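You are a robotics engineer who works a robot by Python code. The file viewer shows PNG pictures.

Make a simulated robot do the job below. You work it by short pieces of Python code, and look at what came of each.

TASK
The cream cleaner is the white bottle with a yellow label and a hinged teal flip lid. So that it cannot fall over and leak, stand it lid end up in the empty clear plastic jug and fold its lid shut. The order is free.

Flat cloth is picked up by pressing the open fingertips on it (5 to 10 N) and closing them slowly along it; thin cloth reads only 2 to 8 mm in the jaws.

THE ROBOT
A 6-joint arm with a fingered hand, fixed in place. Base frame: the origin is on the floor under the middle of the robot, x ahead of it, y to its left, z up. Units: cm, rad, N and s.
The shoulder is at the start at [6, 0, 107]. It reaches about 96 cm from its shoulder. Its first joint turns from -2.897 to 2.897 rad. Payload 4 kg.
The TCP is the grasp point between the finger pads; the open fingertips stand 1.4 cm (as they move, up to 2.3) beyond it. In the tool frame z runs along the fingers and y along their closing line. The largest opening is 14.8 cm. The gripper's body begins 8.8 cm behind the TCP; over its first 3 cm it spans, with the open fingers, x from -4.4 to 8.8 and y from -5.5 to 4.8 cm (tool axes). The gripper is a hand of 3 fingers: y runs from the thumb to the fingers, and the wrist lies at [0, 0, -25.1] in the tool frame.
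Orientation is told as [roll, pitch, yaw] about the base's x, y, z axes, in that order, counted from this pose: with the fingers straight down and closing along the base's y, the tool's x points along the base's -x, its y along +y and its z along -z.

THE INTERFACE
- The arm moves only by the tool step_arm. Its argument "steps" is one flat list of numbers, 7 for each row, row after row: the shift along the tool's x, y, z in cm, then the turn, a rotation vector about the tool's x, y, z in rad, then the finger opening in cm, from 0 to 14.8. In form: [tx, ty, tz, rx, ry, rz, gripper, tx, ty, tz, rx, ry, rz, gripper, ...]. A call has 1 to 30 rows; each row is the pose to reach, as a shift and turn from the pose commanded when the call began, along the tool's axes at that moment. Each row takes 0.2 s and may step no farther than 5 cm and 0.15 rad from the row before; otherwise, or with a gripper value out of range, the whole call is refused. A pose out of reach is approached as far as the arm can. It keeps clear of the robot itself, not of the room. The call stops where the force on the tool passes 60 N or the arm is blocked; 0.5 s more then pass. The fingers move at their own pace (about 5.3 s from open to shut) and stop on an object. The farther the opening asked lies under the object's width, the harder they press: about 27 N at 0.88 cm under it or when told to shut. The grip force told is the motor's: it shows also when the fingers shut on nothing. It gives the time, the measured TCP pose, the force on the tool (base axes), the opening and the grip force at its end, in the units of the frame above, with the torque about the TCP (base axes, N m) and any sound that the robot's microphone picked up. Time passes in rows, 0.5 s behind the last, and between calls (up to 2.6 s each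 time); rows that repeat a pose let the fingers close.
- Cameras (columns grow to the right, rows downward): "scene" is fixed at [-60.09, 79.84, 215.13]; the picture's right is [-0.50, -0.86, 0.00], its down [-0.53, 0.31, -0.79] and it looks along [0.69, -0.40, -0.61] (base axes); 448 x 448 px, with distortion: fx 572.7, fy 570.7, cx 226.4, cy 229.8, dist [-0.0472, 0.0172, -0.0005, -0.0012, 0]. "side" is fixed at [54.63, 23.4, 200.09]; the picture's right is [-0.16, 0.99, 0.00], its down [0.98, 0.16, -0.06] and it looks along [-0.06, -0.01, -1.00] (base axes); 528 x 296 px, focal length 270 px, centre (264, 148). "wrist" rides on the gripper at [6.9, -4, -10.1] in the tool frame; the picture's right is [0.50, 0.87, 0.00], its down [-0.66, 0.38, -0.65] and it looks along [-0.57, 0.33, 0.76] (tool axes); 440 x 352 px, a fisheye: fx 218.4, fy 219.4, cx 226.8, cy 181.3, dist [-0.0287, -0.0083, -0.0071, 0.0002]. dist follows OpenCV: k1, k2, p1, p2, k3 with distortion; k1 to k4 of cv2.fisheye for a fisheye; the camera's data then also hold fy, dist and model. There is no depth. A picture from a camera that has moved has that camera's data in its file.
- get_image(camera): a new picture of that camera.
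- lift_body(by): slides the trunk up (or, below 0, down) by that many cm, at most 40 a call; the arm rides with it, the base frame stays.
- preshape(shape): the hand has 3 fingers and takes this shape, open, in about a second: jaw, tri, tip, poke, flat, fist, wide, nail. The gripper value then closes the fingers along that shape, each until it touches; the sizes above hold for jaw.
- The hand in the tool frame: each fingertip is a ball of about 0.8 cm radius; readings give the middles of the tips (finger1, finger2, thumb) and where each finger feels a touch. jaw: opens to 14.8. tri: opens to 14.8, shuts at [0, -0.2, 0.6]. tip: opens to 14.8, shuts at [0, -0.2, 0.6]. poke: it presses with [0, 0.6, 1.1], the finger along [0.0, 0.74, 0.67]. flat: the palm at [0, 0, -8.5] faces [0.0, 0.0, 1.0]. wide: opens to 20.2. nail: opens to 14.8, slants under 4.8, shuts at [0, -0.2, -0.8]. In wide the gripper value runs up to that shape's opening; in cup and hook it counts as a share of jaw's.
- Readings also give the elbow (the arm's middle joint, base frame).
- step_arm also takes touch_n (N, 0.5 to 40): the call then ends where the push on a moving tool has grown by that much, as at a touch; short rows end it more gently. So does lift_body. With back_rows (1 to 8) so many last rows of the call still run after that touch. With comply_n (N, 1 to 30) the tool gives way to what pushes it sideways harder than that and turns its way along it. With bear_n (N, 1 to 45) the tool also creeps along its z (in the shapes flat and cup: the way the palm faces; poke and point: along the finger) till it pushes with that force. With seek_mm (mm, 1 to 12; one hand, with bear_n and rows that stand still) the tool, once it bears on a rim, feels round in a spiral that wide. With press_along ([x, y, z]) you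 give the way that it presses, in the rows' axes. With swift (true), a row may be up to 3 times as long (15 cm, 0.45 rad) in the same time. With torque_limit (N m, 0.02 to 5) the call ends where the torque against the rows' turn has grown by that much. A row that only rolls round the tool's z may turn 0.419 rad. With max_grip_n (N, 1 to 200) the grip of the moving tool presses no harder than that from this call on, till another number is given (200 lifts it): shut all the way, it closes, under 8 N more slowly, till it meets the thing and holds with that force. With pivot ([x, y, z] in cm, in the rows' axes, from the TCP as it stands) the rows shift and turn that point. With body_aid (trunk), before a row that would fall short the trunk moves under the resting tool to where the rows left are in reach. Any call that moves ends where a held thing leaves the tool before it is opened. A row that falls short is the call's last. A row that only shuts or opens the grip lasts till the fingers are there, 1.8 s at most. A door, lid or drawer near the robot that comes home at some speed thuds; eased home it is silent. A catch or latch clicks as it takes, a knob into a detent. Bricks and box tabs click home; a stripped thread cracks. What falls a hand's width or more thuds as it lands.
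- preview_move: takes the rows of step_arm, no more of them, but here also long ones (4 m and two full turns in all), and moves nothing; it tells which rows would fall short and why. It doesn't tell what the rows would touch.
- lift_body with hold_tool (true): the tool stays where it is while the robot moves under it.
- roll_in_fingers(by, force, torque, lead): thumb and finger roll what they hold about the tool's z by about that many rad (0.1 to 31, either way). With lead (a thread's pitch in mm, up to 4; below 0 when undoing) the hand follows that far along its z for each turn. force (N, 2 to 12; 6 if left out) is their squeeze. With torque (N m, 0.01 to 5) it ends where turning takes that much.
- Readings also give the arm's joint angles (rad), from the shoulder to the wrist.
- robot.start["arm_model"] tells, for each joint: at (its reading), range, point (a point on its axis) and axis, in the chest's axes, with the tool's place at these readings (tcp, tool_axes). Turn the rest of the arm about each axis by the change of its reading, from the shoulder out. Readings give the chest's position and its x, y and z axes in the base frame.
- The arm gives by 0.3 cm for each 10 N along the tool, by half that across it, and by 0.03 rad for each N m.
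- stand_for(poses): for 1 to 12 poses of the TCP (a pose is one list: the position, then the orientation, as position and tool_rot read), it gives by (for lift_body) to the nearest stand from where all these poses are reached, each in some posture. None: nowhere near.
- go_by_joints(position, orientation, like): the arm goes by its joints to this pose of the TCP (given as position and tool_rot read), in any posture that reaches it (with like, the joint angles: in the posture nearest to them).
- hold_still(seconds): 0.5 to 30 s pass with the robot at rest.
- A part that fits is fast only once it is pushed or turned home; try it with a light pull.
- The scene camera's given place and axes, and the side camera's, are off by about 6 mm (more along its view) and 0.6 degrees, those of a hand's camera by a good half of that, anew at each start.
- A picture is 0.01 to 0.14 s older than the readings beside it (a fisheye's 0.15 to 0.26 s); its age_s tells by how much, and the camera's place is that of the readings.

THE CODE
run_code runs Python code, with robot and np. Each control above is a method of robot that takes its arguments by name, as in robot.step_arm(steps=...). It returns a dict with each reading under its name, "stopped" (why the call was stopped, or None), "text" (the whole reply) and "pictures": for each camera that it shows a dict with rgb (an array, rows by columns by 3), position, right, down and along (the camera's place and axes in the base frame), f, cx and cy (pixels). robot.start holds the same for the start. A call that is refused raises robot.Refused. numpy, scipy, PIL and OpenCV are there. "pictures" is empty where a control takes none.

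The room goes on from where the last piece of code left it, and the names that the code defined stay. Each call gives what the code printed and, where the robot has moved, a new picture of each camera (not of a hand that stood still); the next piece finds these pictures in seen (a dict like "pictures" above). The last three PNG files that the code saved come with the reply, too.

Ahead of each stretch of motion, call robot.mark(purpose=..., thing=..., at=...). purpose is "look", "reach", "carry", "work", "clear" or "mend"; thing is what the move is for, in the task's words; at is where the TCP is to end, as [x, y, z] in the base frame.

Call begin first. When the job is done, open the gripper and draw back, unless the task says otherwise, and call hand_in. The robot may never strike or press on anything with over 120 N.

Request:
begin()

```text
The code runs in /workdir/runs/start0.
time_s: 0.0
position: [40.14, -10.68, 131.1]
tool_rot: [0.002, -0.003, 0.0]
force: [0.0, 0.0, 0.1]
torque: [0.01, 0.01, 0.0]
gripper_width: 14.77
finger_force: 0.1
shape: jaw
fingertips: [[7.12, 4.07, 0.6], [-7.1, 4.11, 0.58], [0.04, -8.16, 0.52]]
joint angles: [0.302, 0.058, 0.0, 1.299, -0.796, 2.232, -2.669]
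elbow: [11.73, -1.92, 145.75]
trunk travel left (down, up): [-50.1, 8.9]
chest position: [0.05, -0.01, 106.94]
chest axes: [[1.0, 0.0004, 0.0], [-0.0004, 1.0, -0.0002], [0.0, 0.0002, 1.0]]
at 0 s; pictures: scene, wrist, side
```

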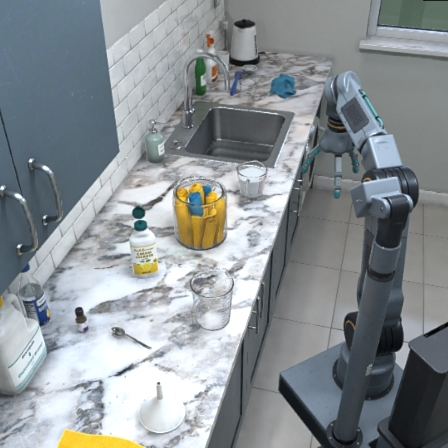

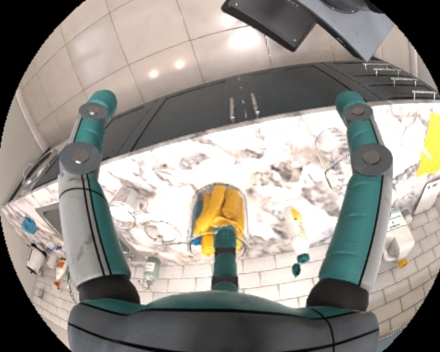

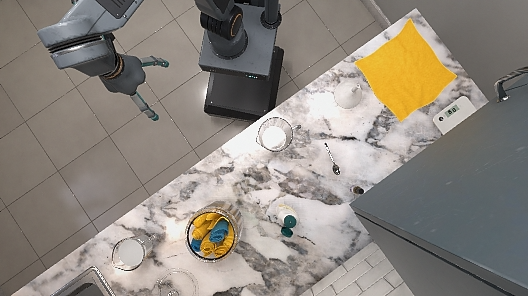

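```python
from PIL import Image
import cv2, os
print(os.getcwd())
for k,v in robot.start.items():
    if k not in('pictures','text'): print(k,v)
P=robot.start['pictures']
for k,p in P.items():
    print(k,{a:b for a,b in p.items() if a!='rgb'})
def crop(p,box,s,name):
    im=Image.fromarray(p['rgb']).crop(box)
    im=im.resize((im.width*s,im.height*s),Image.LANCZOS); im.save(name)
crop(P['scene'],(100,150,290,350),5,'a.png')
crop(P['side'],(170,100,380,280),5,'b.png')
crop(P['wrist'],(0,0,440,352),3,'c.png')
```

```text
/workdir/runs/start0
stopped None
time_s 0.0
position [40.14, -10.68, 131.1]
tool_rot [0.002, -0.003, 0.0]
force [0.0, 0.0, 0.1]
torque [0.01, 0.01, 0.0]
gripper_width 14.77
finger_force 0.1
shape jaw
fingertips [[7.12, 4.07, 0.6], [-7.1, 4.11, 0.58], [0.04, -8.16, 0.52]]
joint angles [0.302, 0.058, 0.0, 1.299, -0.796, 2.232, -2.669]
elbow [11.73, -1.92, 145.75]
trunk travel left (down, up) [-50.1, 8.9]
chest position [0.05, -0.01, 106.94]
chest axes [[1.0, 0.0004, 0.0], [-0.0004, 1.0, -0.0002], [0.0, 0.0002, 1.0]]
arm_model {'at': [0.30229, 0.05847, 0.0, 1.2987, -0.7957, 2.23297, -2.66931], 'range': [[-2.86234, 2.86234], [-1.46608, 2.05949], [0.0, 0.0], [0.03491, 2.56563], [-2.86234, 2.86234], [-2.86234, 2.86234], [-3.00197, 3.00197]], 'point': [[6.0, -0.02, -16.55], [6.0, -0.03, 0.05], [6.65, -0.23, 11.8], [11.77, -1.83, 38.98], [20.32, -4.5, 44.77], [40.1, -10.67, 49.27], [40.11, -10.66, 42.27]], 'axis': [[0.0, 0.0002, -1.0], [0.2977, 0.9547, 0.0002], [0.0, 0.0, 0.0], [0.2977, 0.9547, 0.0002], [0.933, -0.291, 0.212], [0.7723, 0.394, -0.4984], [0.0016, 0.0014, -1.0]], 'slides': [False, False, False, False, False, False, False], 'tcp': [40.14, -10.64, 24.2], 'tool_axes': [[-1.0, 0.0008, -0.0016], [0.0008, 1.0, 0.0014], [0.0016, 0.0014, -1.0]]}
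scene {'position': array([-60.09,  79.84, 215.13]), 'right': array([-0.5028, -0.8644,  0.    ]), 'down': array([-0.5256,  0.3057, -0.7939]), 'along': array([ 0.6863, -0.3991, -0.6081]), 'f': 572.7, 'cx': 226.4, 'cy': 229.8, 'fy': 570.7, 'dist': array([-0.0472,  0.0172, -0.0005, -0.0012,  0.    ]), 'model': 'radial', 'age_s': 0.11}
wrist {'position': array([ 33.1 , -14.69, 141.27]), 'right': array([-4.991e-01,  8.665e-01, -6.000e-04]), 'down': array([0.6545, 0.3775, 0.6551]), 'along': array([ 0.568 ,  0.3265, -0.7555]), 'f': 218.4, 'cx': 226.8, 'cy': 181.3, 'fy': 219.4, 'dist': array([-0.0287, -0.0083, -0.0071,  0.0002]), 'model': 'fisheye', 'age_s': 0.181}
side {'position': array([ 54.63,  23.4 , 200.09]), 'right': array([-0.164 ,  0.9865,  0.    ]), 'down': array([ 0.9846,  0.1637, -0.0607]), 'along': array([-0.0599, -0.01  , -0.9982]), 'f': 269.7, 'cx': 264.0, 'cy': 148.0, 'age_s': 0.064}
at 0 s; pictures: a.png, b.png, c.png
```

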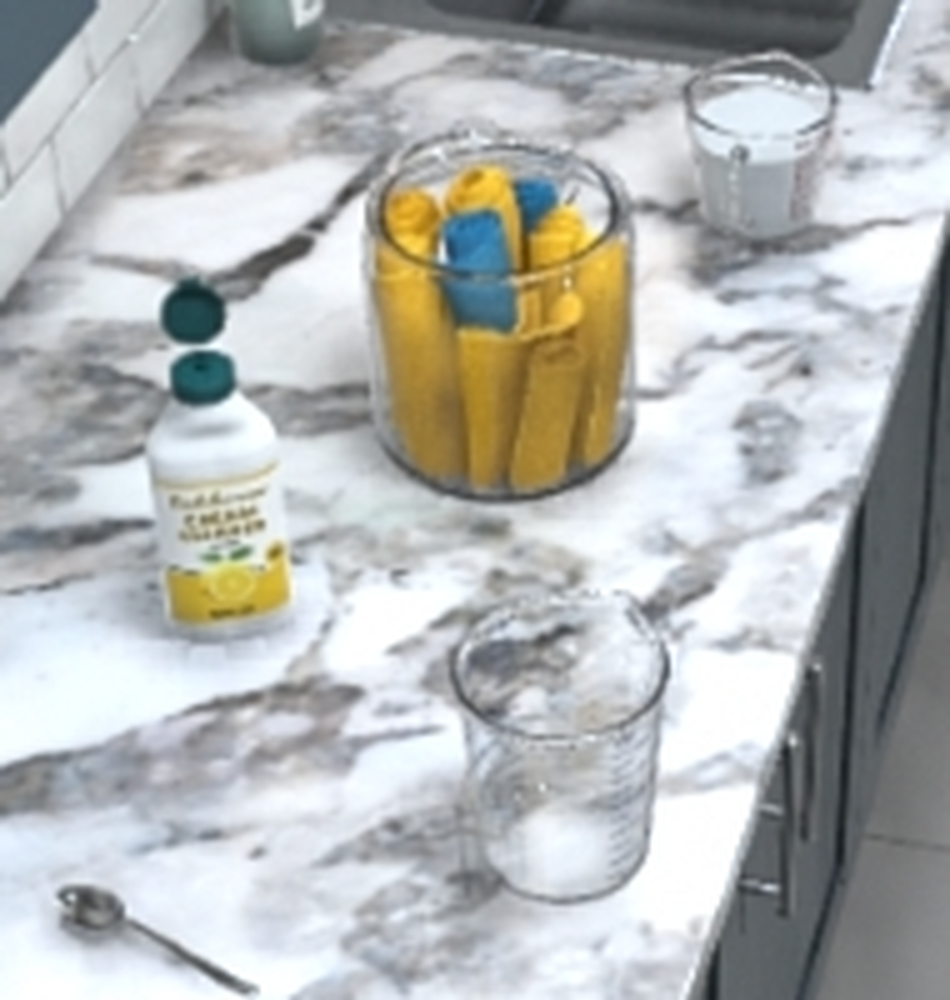

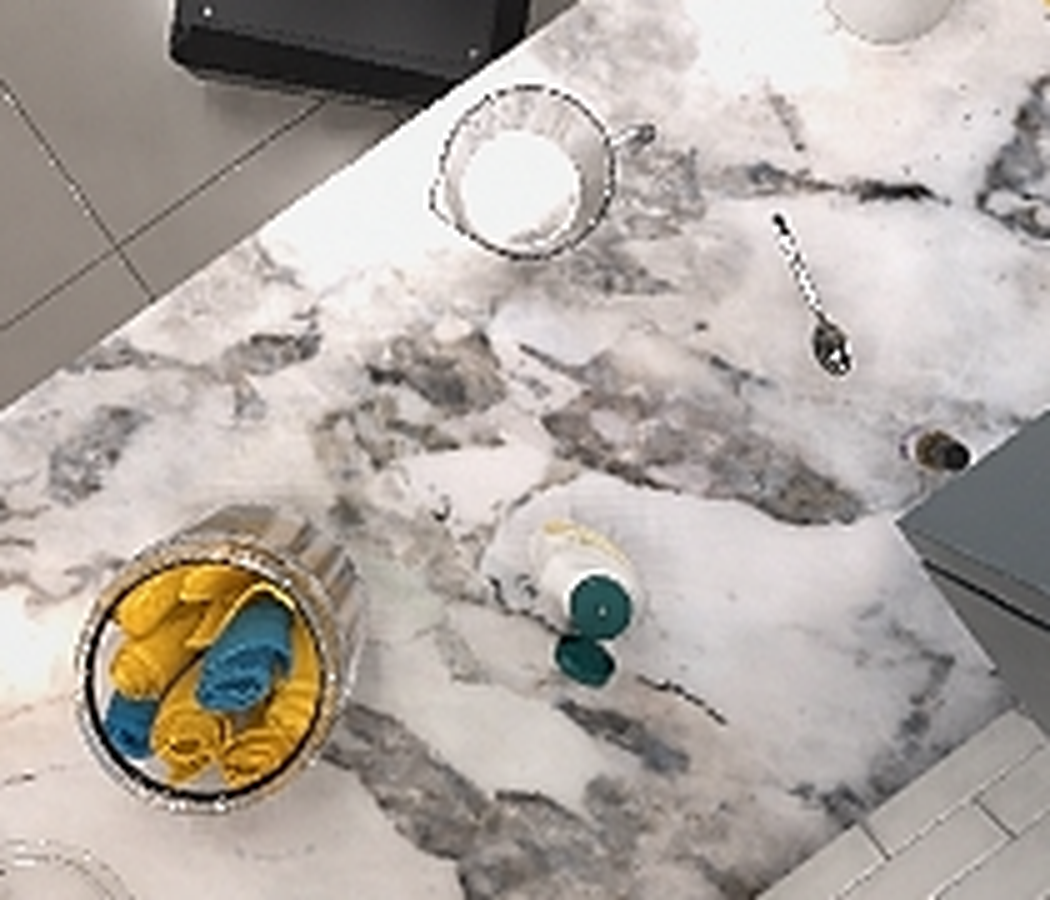

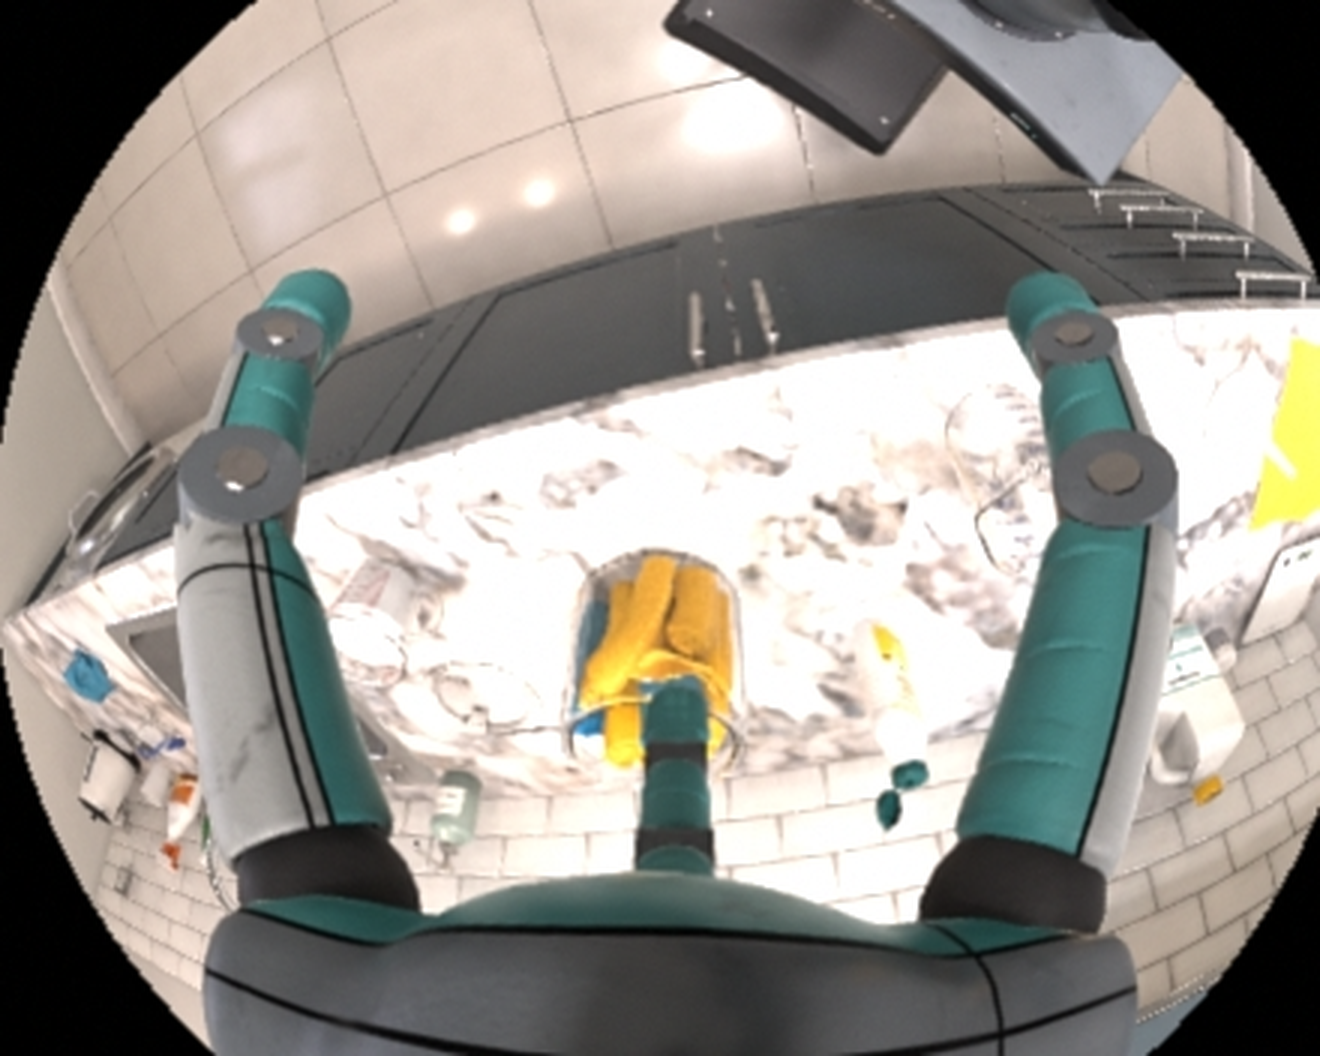

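```python
from scipy.spatial.transform import Rotation as Rot
from scipy.optimize import least_squares
def Kof(p): return np.array([[p['f'],0,p['cx']],[0,p.get('fy',p['f']),p['cy']],[0,0,1.]])
def Rof(p): return np.array([p['right'],p['down'],p['along']])
def ray(p,uv):
    K=Kof(p); uv=np.array(uv,float).reshape(1,1,2)
    if p.get('model')=='fisheye': n=cv2.fisheye.undistortPoints(uv,K,np.array(p['dist'],float))[0,0]
    elif p.get('model')=='radial': n=cv2.undistortPoints(uv,K,np.array(p['dist'],float))[0,0]
    else: n=(uv[0,0]-K[:2,2])/p['f']
    d=Rof(p).T@np.array([n[0],n[1],1]); return np.array(p['position'],float),d/np.linalg.norm(d)
def proj(p,X):
    X=np.atleast_2d(np.array(X,float)); c=(X-p['position'])@Rof(p).T; K=Kof(p)
    if p.get('model')=='fisheye': return cv2.fisheye.projectPoints(c.reshape(-1,1,3),np.zeros(3),np.zeros(3),K,np.array(p['dist'],float))[0].reshape(-1,2)
    return cv2.projectPoints(c.reshape(-1,1,3),np.zeros(3),np.zeros(3),K,np.array(p.get('dist',np.zeros(5)),float))[0].reshape(-1,2)
def tri(obs):
    A=np.zeros((3,3));b=np.zeros(3);rs=[]
    for p,uv in obs:
        o,d=ray(p,uv);M=np.eye(3)-np.outer(d,d);A+=M;b+=M@o;rs.append((o,M))
    X=np.linalg.solve(A,b); return X.round(2),[round(float(np.linalg.norm(M@(X-o))),2) for o,M in rs]
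def onz(p,uv,z):
    o,d=ray(p,uv); return (o+d*(z-o[2])/d[2]).round(2)
def avg(cam,n=8):
    ps=[robot.get_image(camera=cam)['pictures'][cam] for i in range(n)]
    p=dict(ps[-1]); p['rgb']=np.mean([q['rgb'].astype(float) for q in ps],0).round().astype(np.uint8); return p
from PIL import ImageDraw
def zoom(p,box,s,name,pts=None,grid=5,gamma=1):
    a=p['rgb']
    if gamma!=1: a=(255*(a/255.)**gamma).astype(np.uint8)
    im=Image.fromarray(a).crop(box); im=im.resize((im.width*s,im.height*s),Image.BICUBIC)
    d=ImageDraw.Draw(im)
    if grid:
        for u in range(box[0],box[2]):
            if u%grid==0: x=(u-box[0]+.5)*s; d.line([x,0,x,8],fill='red'); 
            if u%(2*grid)==0: d.text((x+2,8),str(u),fill='red')
        for v in range(box[1],box[3]):
            if v%grid==0: y=(v-box[1]+.5)*s; d.line([0,y,8,y],fill='red')
            if v%(2*grid)==0: d.text((10,y-4),str(v),fill='red')
    if pts is not None:
        for u,v in proj(p,pts):
            x=(u-box[0]+.5)*s;y=(v-box[1]+.5)*s; d.ellipse([x-1.5,y-1.5,x+1.5,y+1.5],fill='red')
    im.save(name); return im
A={c:avg(c) for c in ['scene','side','wrist']}
zoom(A['scene'],(115,198,175,285),12,'a.png')
zoom(A['side'],(265,195,310,245),20,'b.png')
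zoom(A['wrist'],(275,198,325,285),12,'c.png',gamma=2)
```

```text
at 0 s; pictures: a.png, b.png, c.png
```

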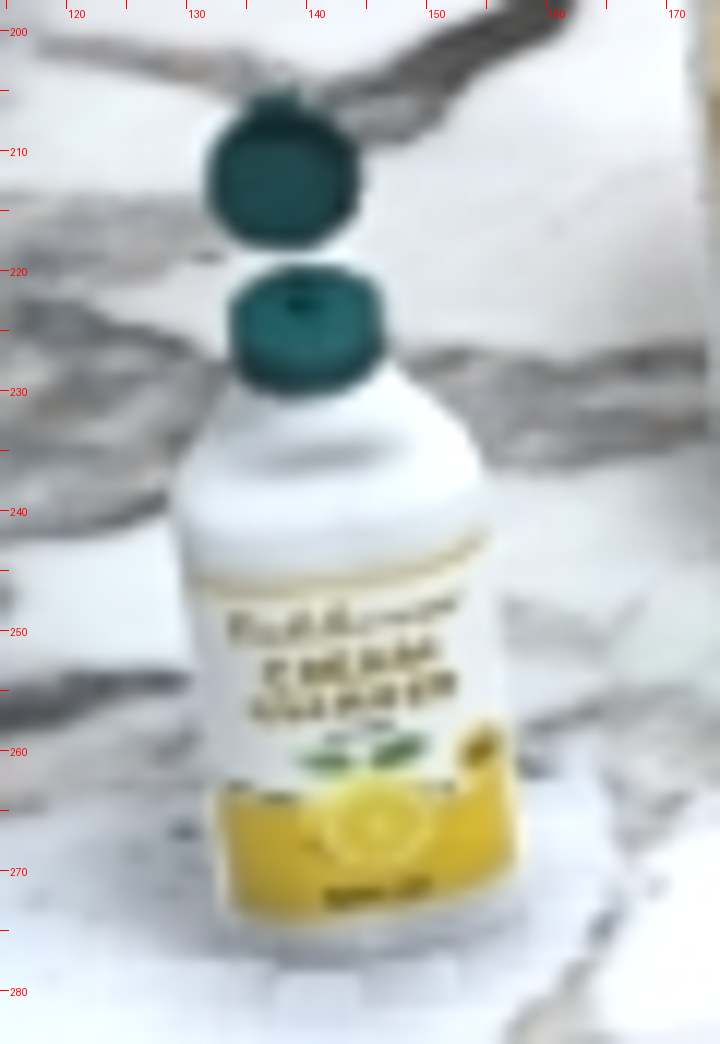

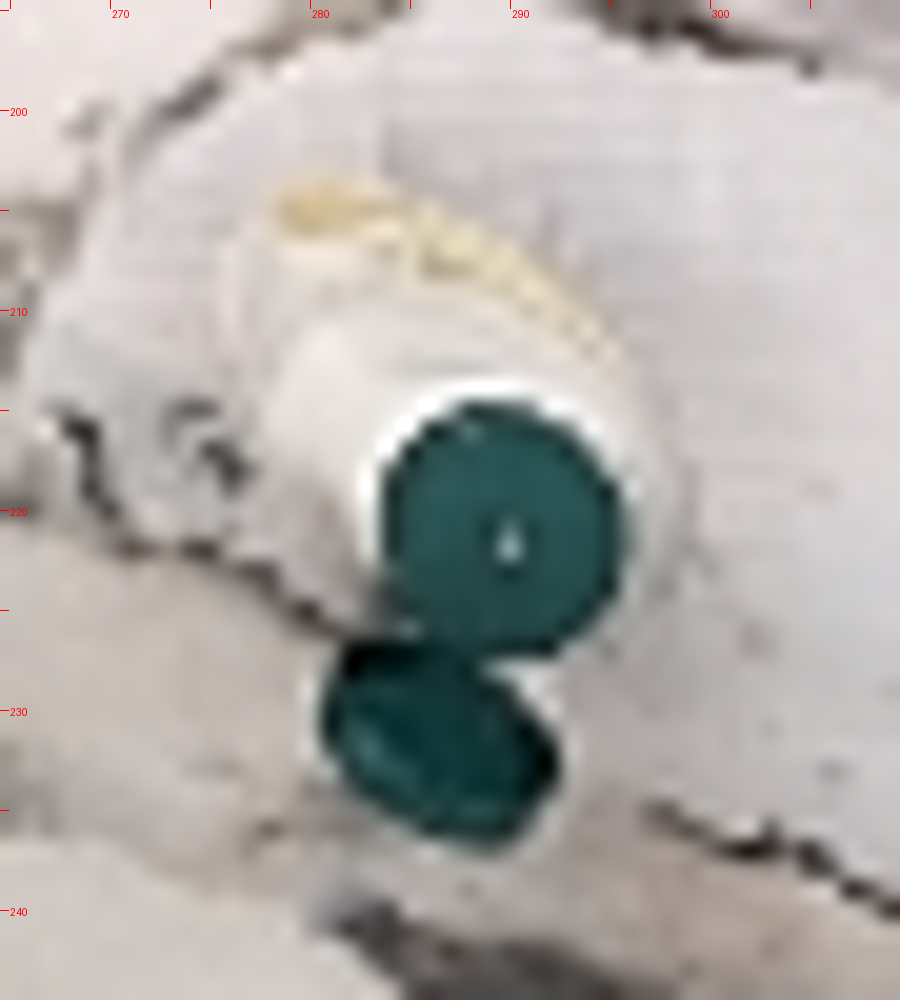

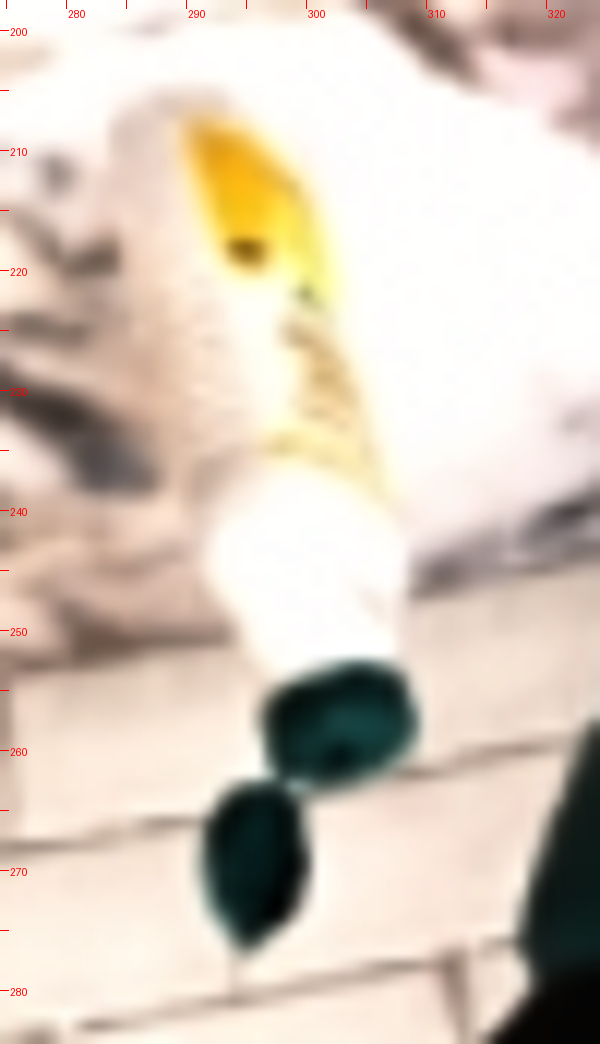

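```python
S,D,W=A['scene'],A['side'],A['wrist']
print('spout',tri([(S,(139.6,222.8)),(D,(290,221.6))]),tri([(S,(139.6,222.8)),(D,(290,221.6)),(W,(303,260.3))]))
print('lid c',tri([(S,(138,212.3)),(D,(286.5,231.7))]),tri([(S,(138,212.3)),(D,(286.5,231.7)),(W,(295.8,269))]))
print('lid tip',tri([(S,(137.5,205.5)),(W,(295,276.5))]))
zoom(S,(180,258,245,340),12,'a.png',gamma=1.6)
zoom(D,(248,108,310,160),16,'b.png',gamma=1.6)
zoom(S,(60,290,200,440),6,'c.png',grid=10)
```

```text
spout (array([ 70.86,  34.05, 113.5 ]), [0.48, 0.48]) (array([ 71.29,  33.89, 112.27]), [0.75, 0.74, 0.65])
lid c (array([ 73.71,  33.21, 115.29]), [0.52, 0.52]) (array([ 74.15,  33.06, 114.06]), [0.79, 0.75, 0.67])
lid tip (array([ 74.46,  32.26, 116.37]), [0.44, 0.44])
at 0 s; pictures: a.png, b.png, c.png
```

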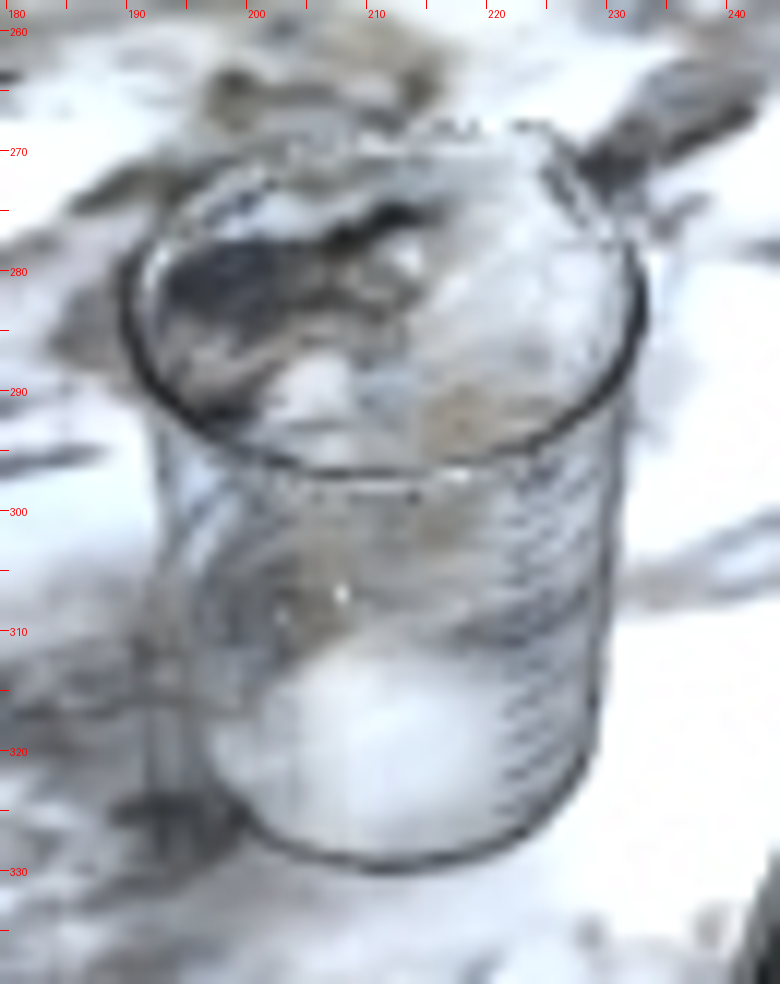

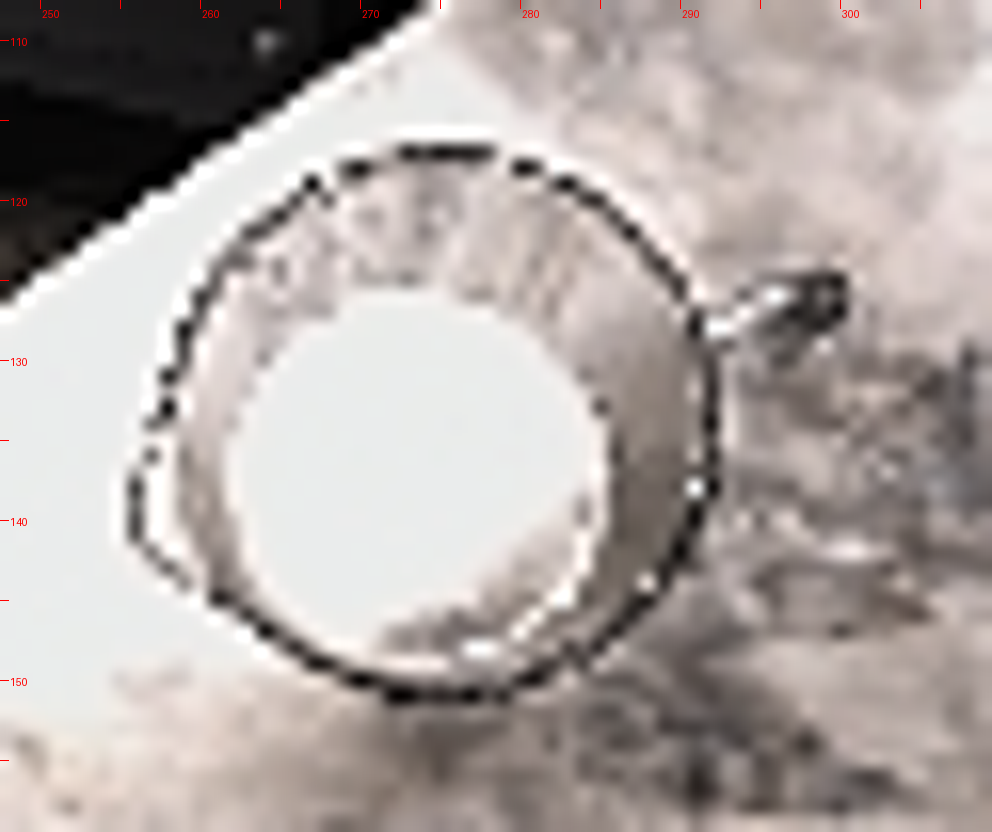

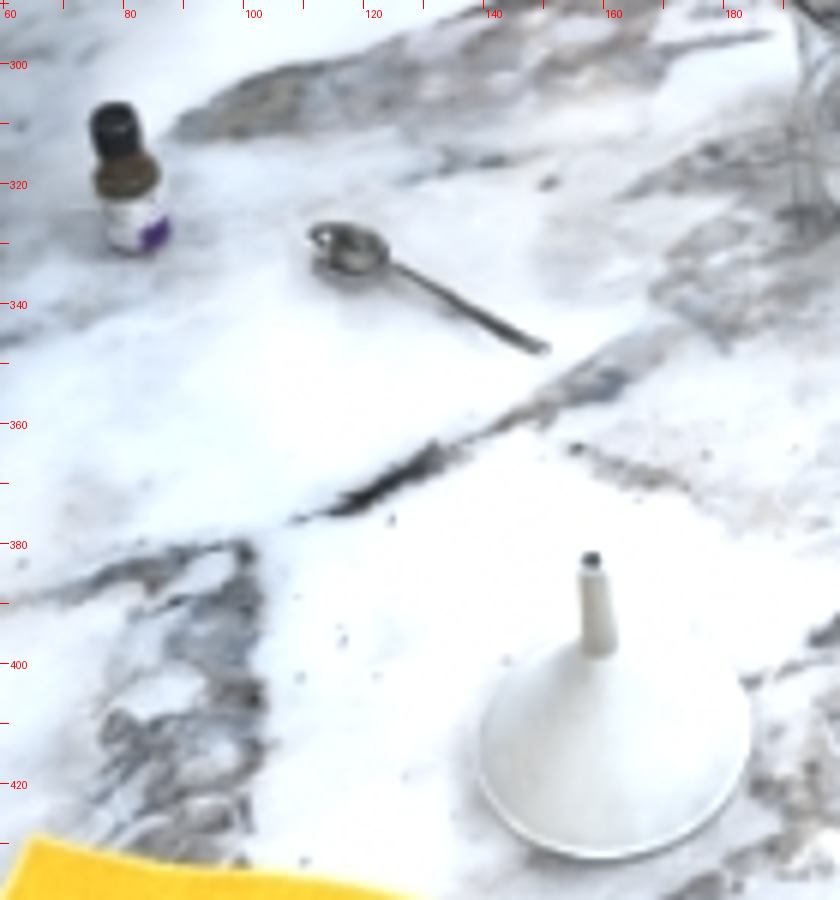

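```python
print('spoon end',tri([(S,(150,347.5)),(D,(325,143))]))
print('rim',tri([(S,(211.5,283)),(D,(275.2,134))]))
def ortho(p,z,x0=20,x1=110,y0=-40,y1=80,r=0.15):
    xs=np.arange(x0,x1,r);ys=np.arange(y0,y1,r)
    X,Y=np.meshgrid(xs,ys,indexing='ij')
    uv=proj(p,np.c_[X.ravel(),Y.ravel(),np.full(X.size,z)]).reshape(X.shape+(2,)).astype(np.float32)
    return cv2.remap(p['rgb'],uv[...,0],uv[...,1],cv2.INTER_CUBIC)
for p,n in zip([S,D,W],'abc'): Image.fromarray(ortho(p,92)).save(n+'.png')
```

```text
spoon end (array([42.04, 45.47, 93.15]), [0.51, 0.51])
rim (array([ 43.36,  25.05, 106.85]), [0.51, 0.51])
at 0 s; pictures: a.png, b.png, c.png
```

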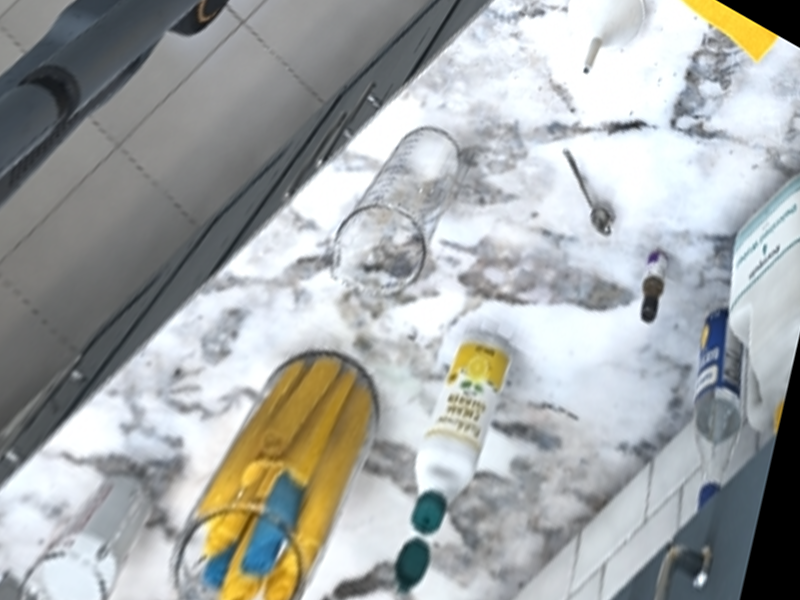

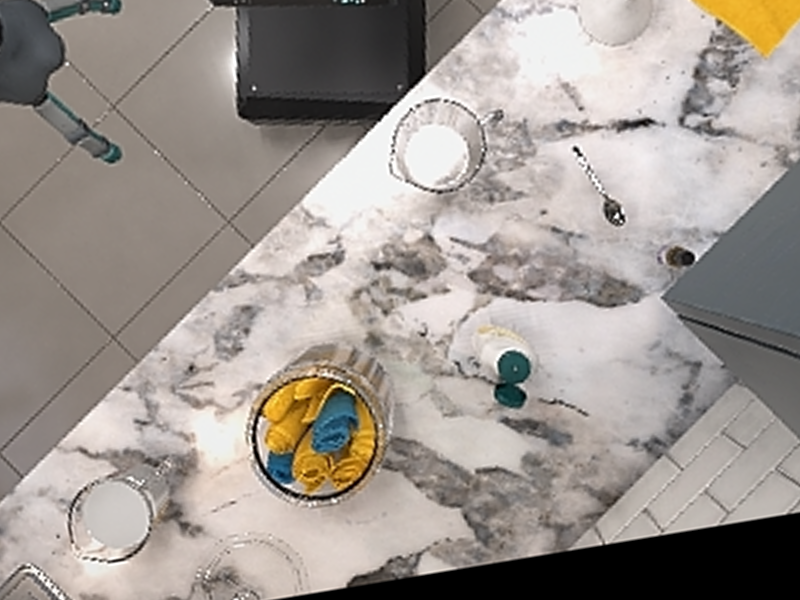

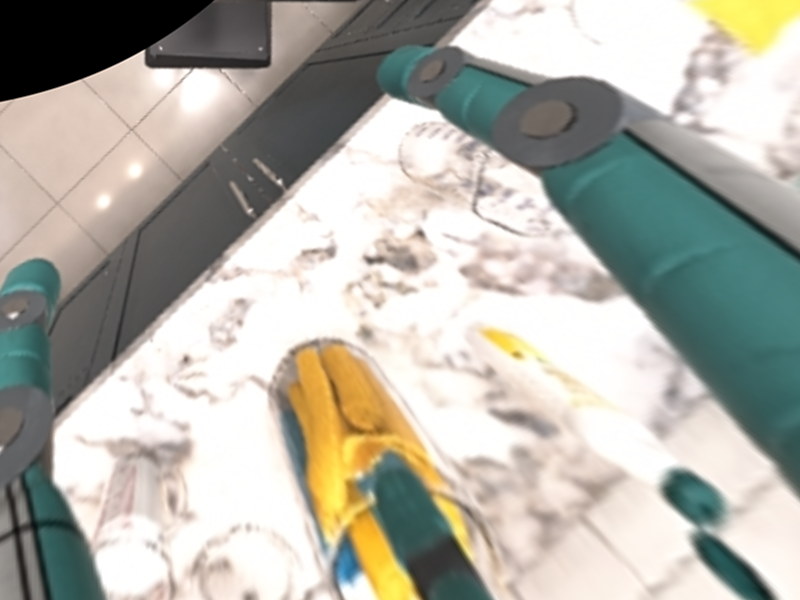

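```python
R0=np.diag([-1.,1,-1])
def Rtool(rpy): return Rot.from_euler('xyz',rpy).as_matrix()@R0
st=robot.start
Rt=Rtool(st['tool_rot']);tips=np.array(st['position'])+np.array(st['fingertips'])@Rt.T
print(tips)
print(Rt@np.array([6.9,-4,-10.1])+st['position'])
zoom(S,(292,140,372,210),12,'a.png',pts=tips)
zoom(D,(120,50,180,130),12,'b.png',pts=tips)
zoom(W,(50,70,410,270),3,'c.png',pts=tips,grid=10)
```

```text
[[ 33.02180761  -6.60880814 130.48678389]
 [ 47.24168338  -6.56884822 130.5495237 ]
 [ 40.10160913 -18.83894368 130.56356346]]
[ 33.20975516 -14.70019199 141.17123442]
at 0 s; pictures: a.png, b.png, c.png
```

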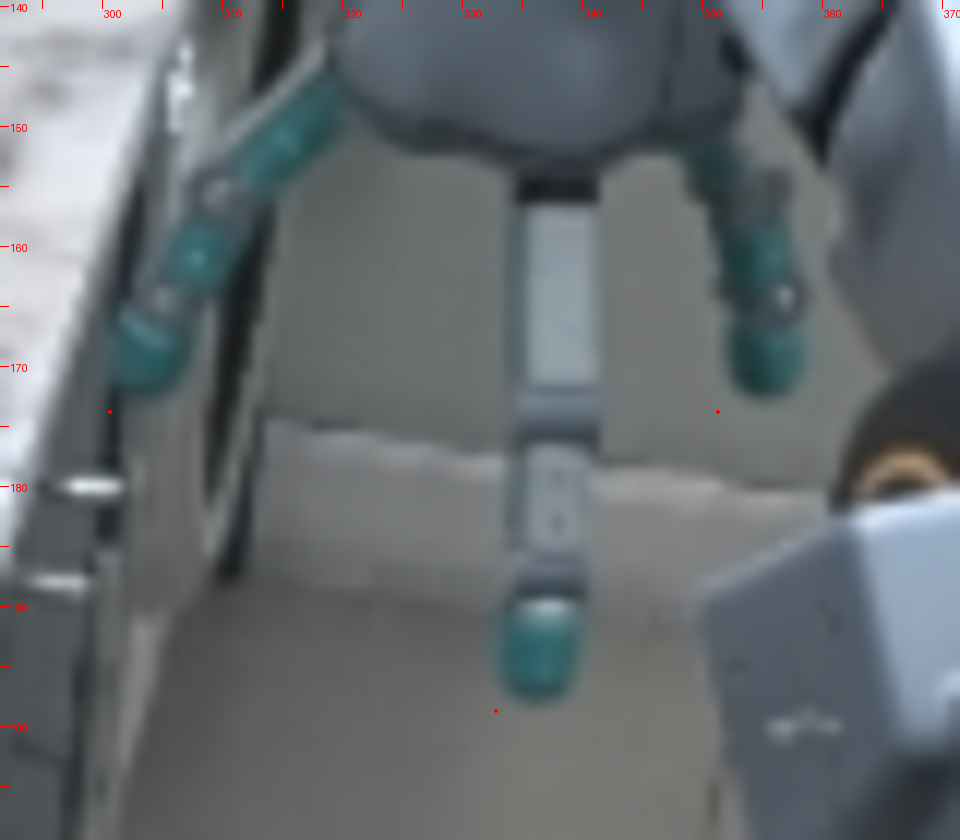

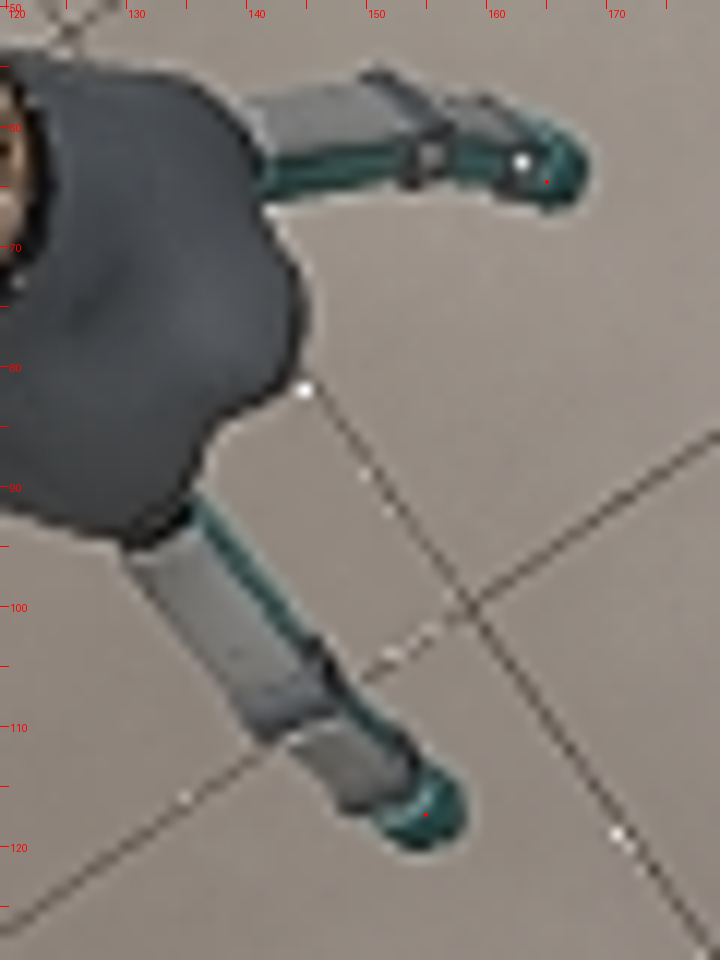

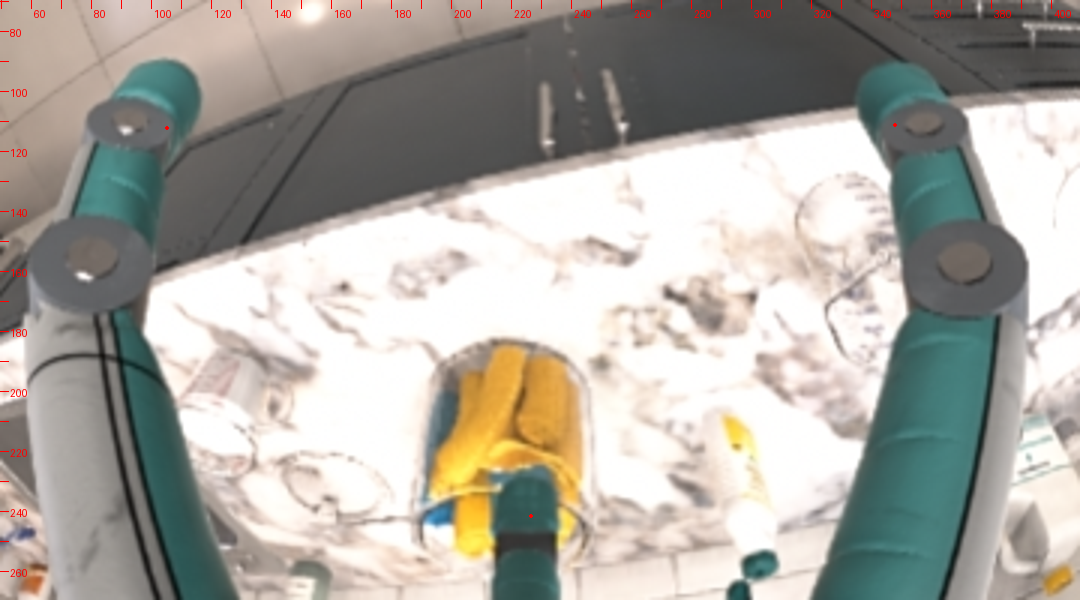

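```python
def adj(p,x):
    q=dict(p); R=Rof(p)
    q['position']=np.array(p['position'])+R.T@x[:3]
    R2=Rot.from_rotvec(x[3:6]).as_matrix()@R
    q['right'],q['down'],q['along']=R2; return q
def feat(a):
    g=cv2.cvtColor(a,cv2.COLOR_RGB2GRAY).astype(np.float32)
    return cv2.GaussianBlur(g,(0,0),2)-cv2.GaussianBlur(g,(0,0),12)
def match(pa,pb,cent,z=92,h=22,sr=16,th=0.7):
    a,b=feat(ortho(pa,z)),feat(ortho(pb,z));out=[]
    for (u,v) in cent:
        if min(u,v)<h+sr or v+h+sr>=a.shape[0] or u+h+sr>=a.shape[1]: continue
        t=a[v-h:v+h+1,u-h:u+h+1];s=b[v-h-sr:v+h+sr+1,u-h-sr:u+h+sr+1]
        r=cv2.matchTemplate(s,t,cv2.TM_CCOEFF_NORMED);_,m,_,(i,j)=cv2.minMaxLoc(r)
        if m<th or min(i,j)==0 or max(i,j)==2*sr: continue
        di=(r[j,i-1]-r[j,i+1])/(2*(r[j,i-1]-2*r[j,i]+r[j,i+1]));dj=(r[j-1,i]-r[j+1,i])/(2*(r[j-1,i]-2*r[j,i]+r[j+1,i]))
        u2,v2=u+i+di-sr,v+j+dj-sr
        out.append((proj(pa,[20+.15*v,-40+.15*u,z])[0],proj(pb,[20+.15*v2,-40+.15*u2,z])[0],m,(u,v)))
    return out
cS=[(630,125),(570,92),(715,85),(700,120),(230,325),(305,270),(565,290),(610,295),(500,275),(570,408),(530,430),(385,310),(420,465),(520,480),(590,470),(470,60),(640,440),(490,530),(195,388)]
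cW=[(230,325),(320,262),(405,255),(380,305),(530,430),(500,275),(600,290),(190,388),(420,465),(520,480),(715,70),(285,275),(490,530),(450,350)]
mS=match(D,S,cS);mW=match(D,W,cW)
print([(m[3],round(m[2],2)) for m in mS]);print([(m[3],round(m[2],2)) for m in mW])
tS=np.array([[336.2,195],[303.3,169.5],[355.2,169.8]]);tD=np.array([[165.2,63.7],[155,117]]);tW=np.array([[345,103],[221,235],[99.5,102.5]])
def res(x):
    s,d,w=adj(S,x[:6]),adj(D,x[6:12]),adj(W,x[12:18]);z=x[18];r=[]
    for ms,c in((mS,s),(mW,w)):
        for a,b,_,_ in ms:
            o,dd=ray(d,a);X=o+dd*(z-o[2])/dd[2];r+=list((proj(c,X)[0]-b)/0.4)
    r+=list((proj(s,tips)-tS).ravel()/.6)+list((proj(d,tips[:2])-tD).ravel()/.6)+list((proj(w,tips)-tW).ravel()/2.5)
    r+=list(x[:6]/[.5,.5,1,.008,.008,.008])+list(x[6:12]/[.5,.5,1,.008,.008,.008])+list(x[12:18]/[.3,.3,.5,.005,.005,.005])
    return np.array(r)
sol=least_squares(res,np.r_[np.zeros(18),92],loss='soft_l1',x_scale=[1,1,1,.01,.01,.01]*3+[1]);xc=sol.x
print(xc.round(4),np.abs(sol.fun).round(1))
S2,D2,W2=adj(S,xc[:6]),adj(D,xc[6:12]),adj(W,xc[12:18])
print('spout',tri([(S2,(139.6,222.8)),(D2,(290,221.6)),(W2,(303,260.3))]))
print('lid c',tri([(S2,(138,212.3)),(D2,(286.5,231.7)),(W2,(295.8,269))]))
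print('lid tip',tri([(S2,(137.5,205.5)),(W2,(295,276.5))]))
print('hinge',tri([(S2,(140,219)),(W2,(298,262.5)),(D2,(286,226.6))]))
print('rim',tri([(S2,(211.5,283)),(D2,(275.2,134))]))
print('jug bottom',onz(S2,(212.5,317),xc[18]),onz(D2,(273.5,138),xc[18]))
```

```text
[((630, 125), 1.0), ((570, 92), 0.94), ((715, 85), 0.99), ((700, 120), 0.99), ((230, 325), 0.98), ((305, 270), 0.99), ((565, 290), 0.98), ((610, 295), 0.99), ((500, 275), 0.99), ((570, 408), 0.97), ((530, 430), 0.98), ((385, 310), 0.91), ((520, 480), 0.98), ((590, 470), 0.98), ((470, 60), 0.94), ((640, 440), 0.97), ((490, 530), 0.87), ((195, 388), 0.95)]
[((230, 325), 0.95), ((320, 262), 0.92), ((405, 255), 0.96), ((380, 305), 0.95), ((530, 430), 0.96), ((500, 275), 0.95), ((190, 388), 0.94), ((520, 480), 0.92), ((715, 70), 0.92), ((285, 275), 0.83), ((450, 350), 0.81)]
[-6.09000e-02  1.41800e-01  5.70200e-01  5.80000e-03  4.70000e-03
  4.00000e-04 -1.04100e-01  2.50000e-01  6.24100e-01 -2.90000e-03
  1.40000e-03 -6.00000e-04  2.95000e-01  4.65500e-01  1.81600e-01
  2.20000e-03  1.50000e-03  6.40000e-03  9.14294e+01] [0.6 0.  0.8 0.2 0.2 0.4 0.1 0.3 0.2 0.1 0.3 0.1 0.  0.1 0.3 0.1 0.3 0.2
 0.4 0.1 0.6 0.3 0.3 0.1 0.2 0.2 0.5 0.  1.3 0.4 0.3 0.2 0.1 0.1 0.2 0.2
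 0.3 0.1 0.3 0.1 0.1 0.2 0.4 0.  1.  0.1 0.5 0.1 0.4 0.1 0.4 0.  0.4 0.4
 0.1 0.3 0.4 0.3 0.1 0.4 1.1 0.4 0.6 0.  0.1 0.4 0.2 0.1 0.  0.2 0.9 0.6
 0.8 0.4 0.1 0.3 0.6 0.7 0.6 0.1 0.2 0.5 0.6 0.4 0.2 0.1 1.  1.6 0.4 0.4
 0.3 1.3]
spout (array([ 71.33,  34.35, 111.79]), [0.01, 0.04, 0.04])
lid c (array([ 74.17,  33.52, 113.6 ]), [0.03, 0.03, 0.01])
lid tip (array([ 74.65,  33.24, 115.87]), [0.15, 0.15])
hinge (array([ 72.94,  33.48, 111.91]), [0.07, 0.12, 0.17])
rim (array([ 43.49,  25.3 , 105.51]), [0.02, 0.02])
jug bottom [43.86 25.08 91.43] [43.48 25.16 91.43]
at 0 s; pictures: none, as the robot has not moved
```

```python
zoom(S,(0,120,150,300),6,'a.png',grid=10)
zoom(D,(330,170,420,260),8,'b.png',grid=10)
zoom(S,(280,60,448,330),4,'c.png',grid=10)
print('cab corner',tri([(S2,(113,177)),(D2,(350,203.5))]))
print('jar top',tri([(S2,(199.5,191)),(D2,(210.5,236))]))
cap=np.array([71.33,34.35,111.0])
def rpy_of(R): return Rot.from_matrix(R@R0.T).as_euler('xyz')
def Rpose(yaw,tilt,az):
    # tool y along heading yaw, then fingers tilted toward azimuth az
    Rz=Rot.from_euler('z',yaw-np.pi/2).as_matrix()@R0
    ax=np.array([np.sin(az),-np.cos(az),0])
    return Rot.from_rotvec(ax*tilt).as_matrix()@Rz
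az=np.arctan2(34.35,65.33);print(np.degrees(az))
for t in [0,8,10,12,14,16,18,20,25,30]:
    R=Rpose(np.radians(-17),np.radians(t),az)
    r=robot.stand_for(poses=[list(cap+[0,0,.3])+list(rpy_of(R))])
    r2=robot.stand_for(poses=[list(cap+[0,0,.3]-R[:,2]*3)+list(rpy_of(R))])
    print(t,R[:,2].round(2),r['text'],'|',r2['text'])
```

```text
cab corner (array([ 60.2 ,  43.89, 137.22]), [0.14, 0.14])
jar top (array([ 80.5 ,   9.57, 109.53]), [0.14, 0.14])
27.735040500354483
0 [ 0.  0. -1.] by: None | by: None
8 [ 0.12  0.06 -0.99] by: None | by: None
10 [ 0.15  0.08 -0.98] by: None | by: None
12 [ 0.18  0.1  -0.98] by: None | by: None
14 [ 0.21  0.11 -0.97] by: None | by: None
16 [ 0.24  0.13 -0.96] by: None | by: None
18 [ 0.27  0.14 -0.95] by: None | by: None
20 [ 0.3   0.16 -0.94] by: None | by: None
25 [ 0.37  0.2  -0.91] by: None | by: None
30 [ 0.44  0.23 -0.87] by: 0.0 | by: 0.0
at 0 s; pictures: scene, wrist, side, a.png, b.png, c.png
```

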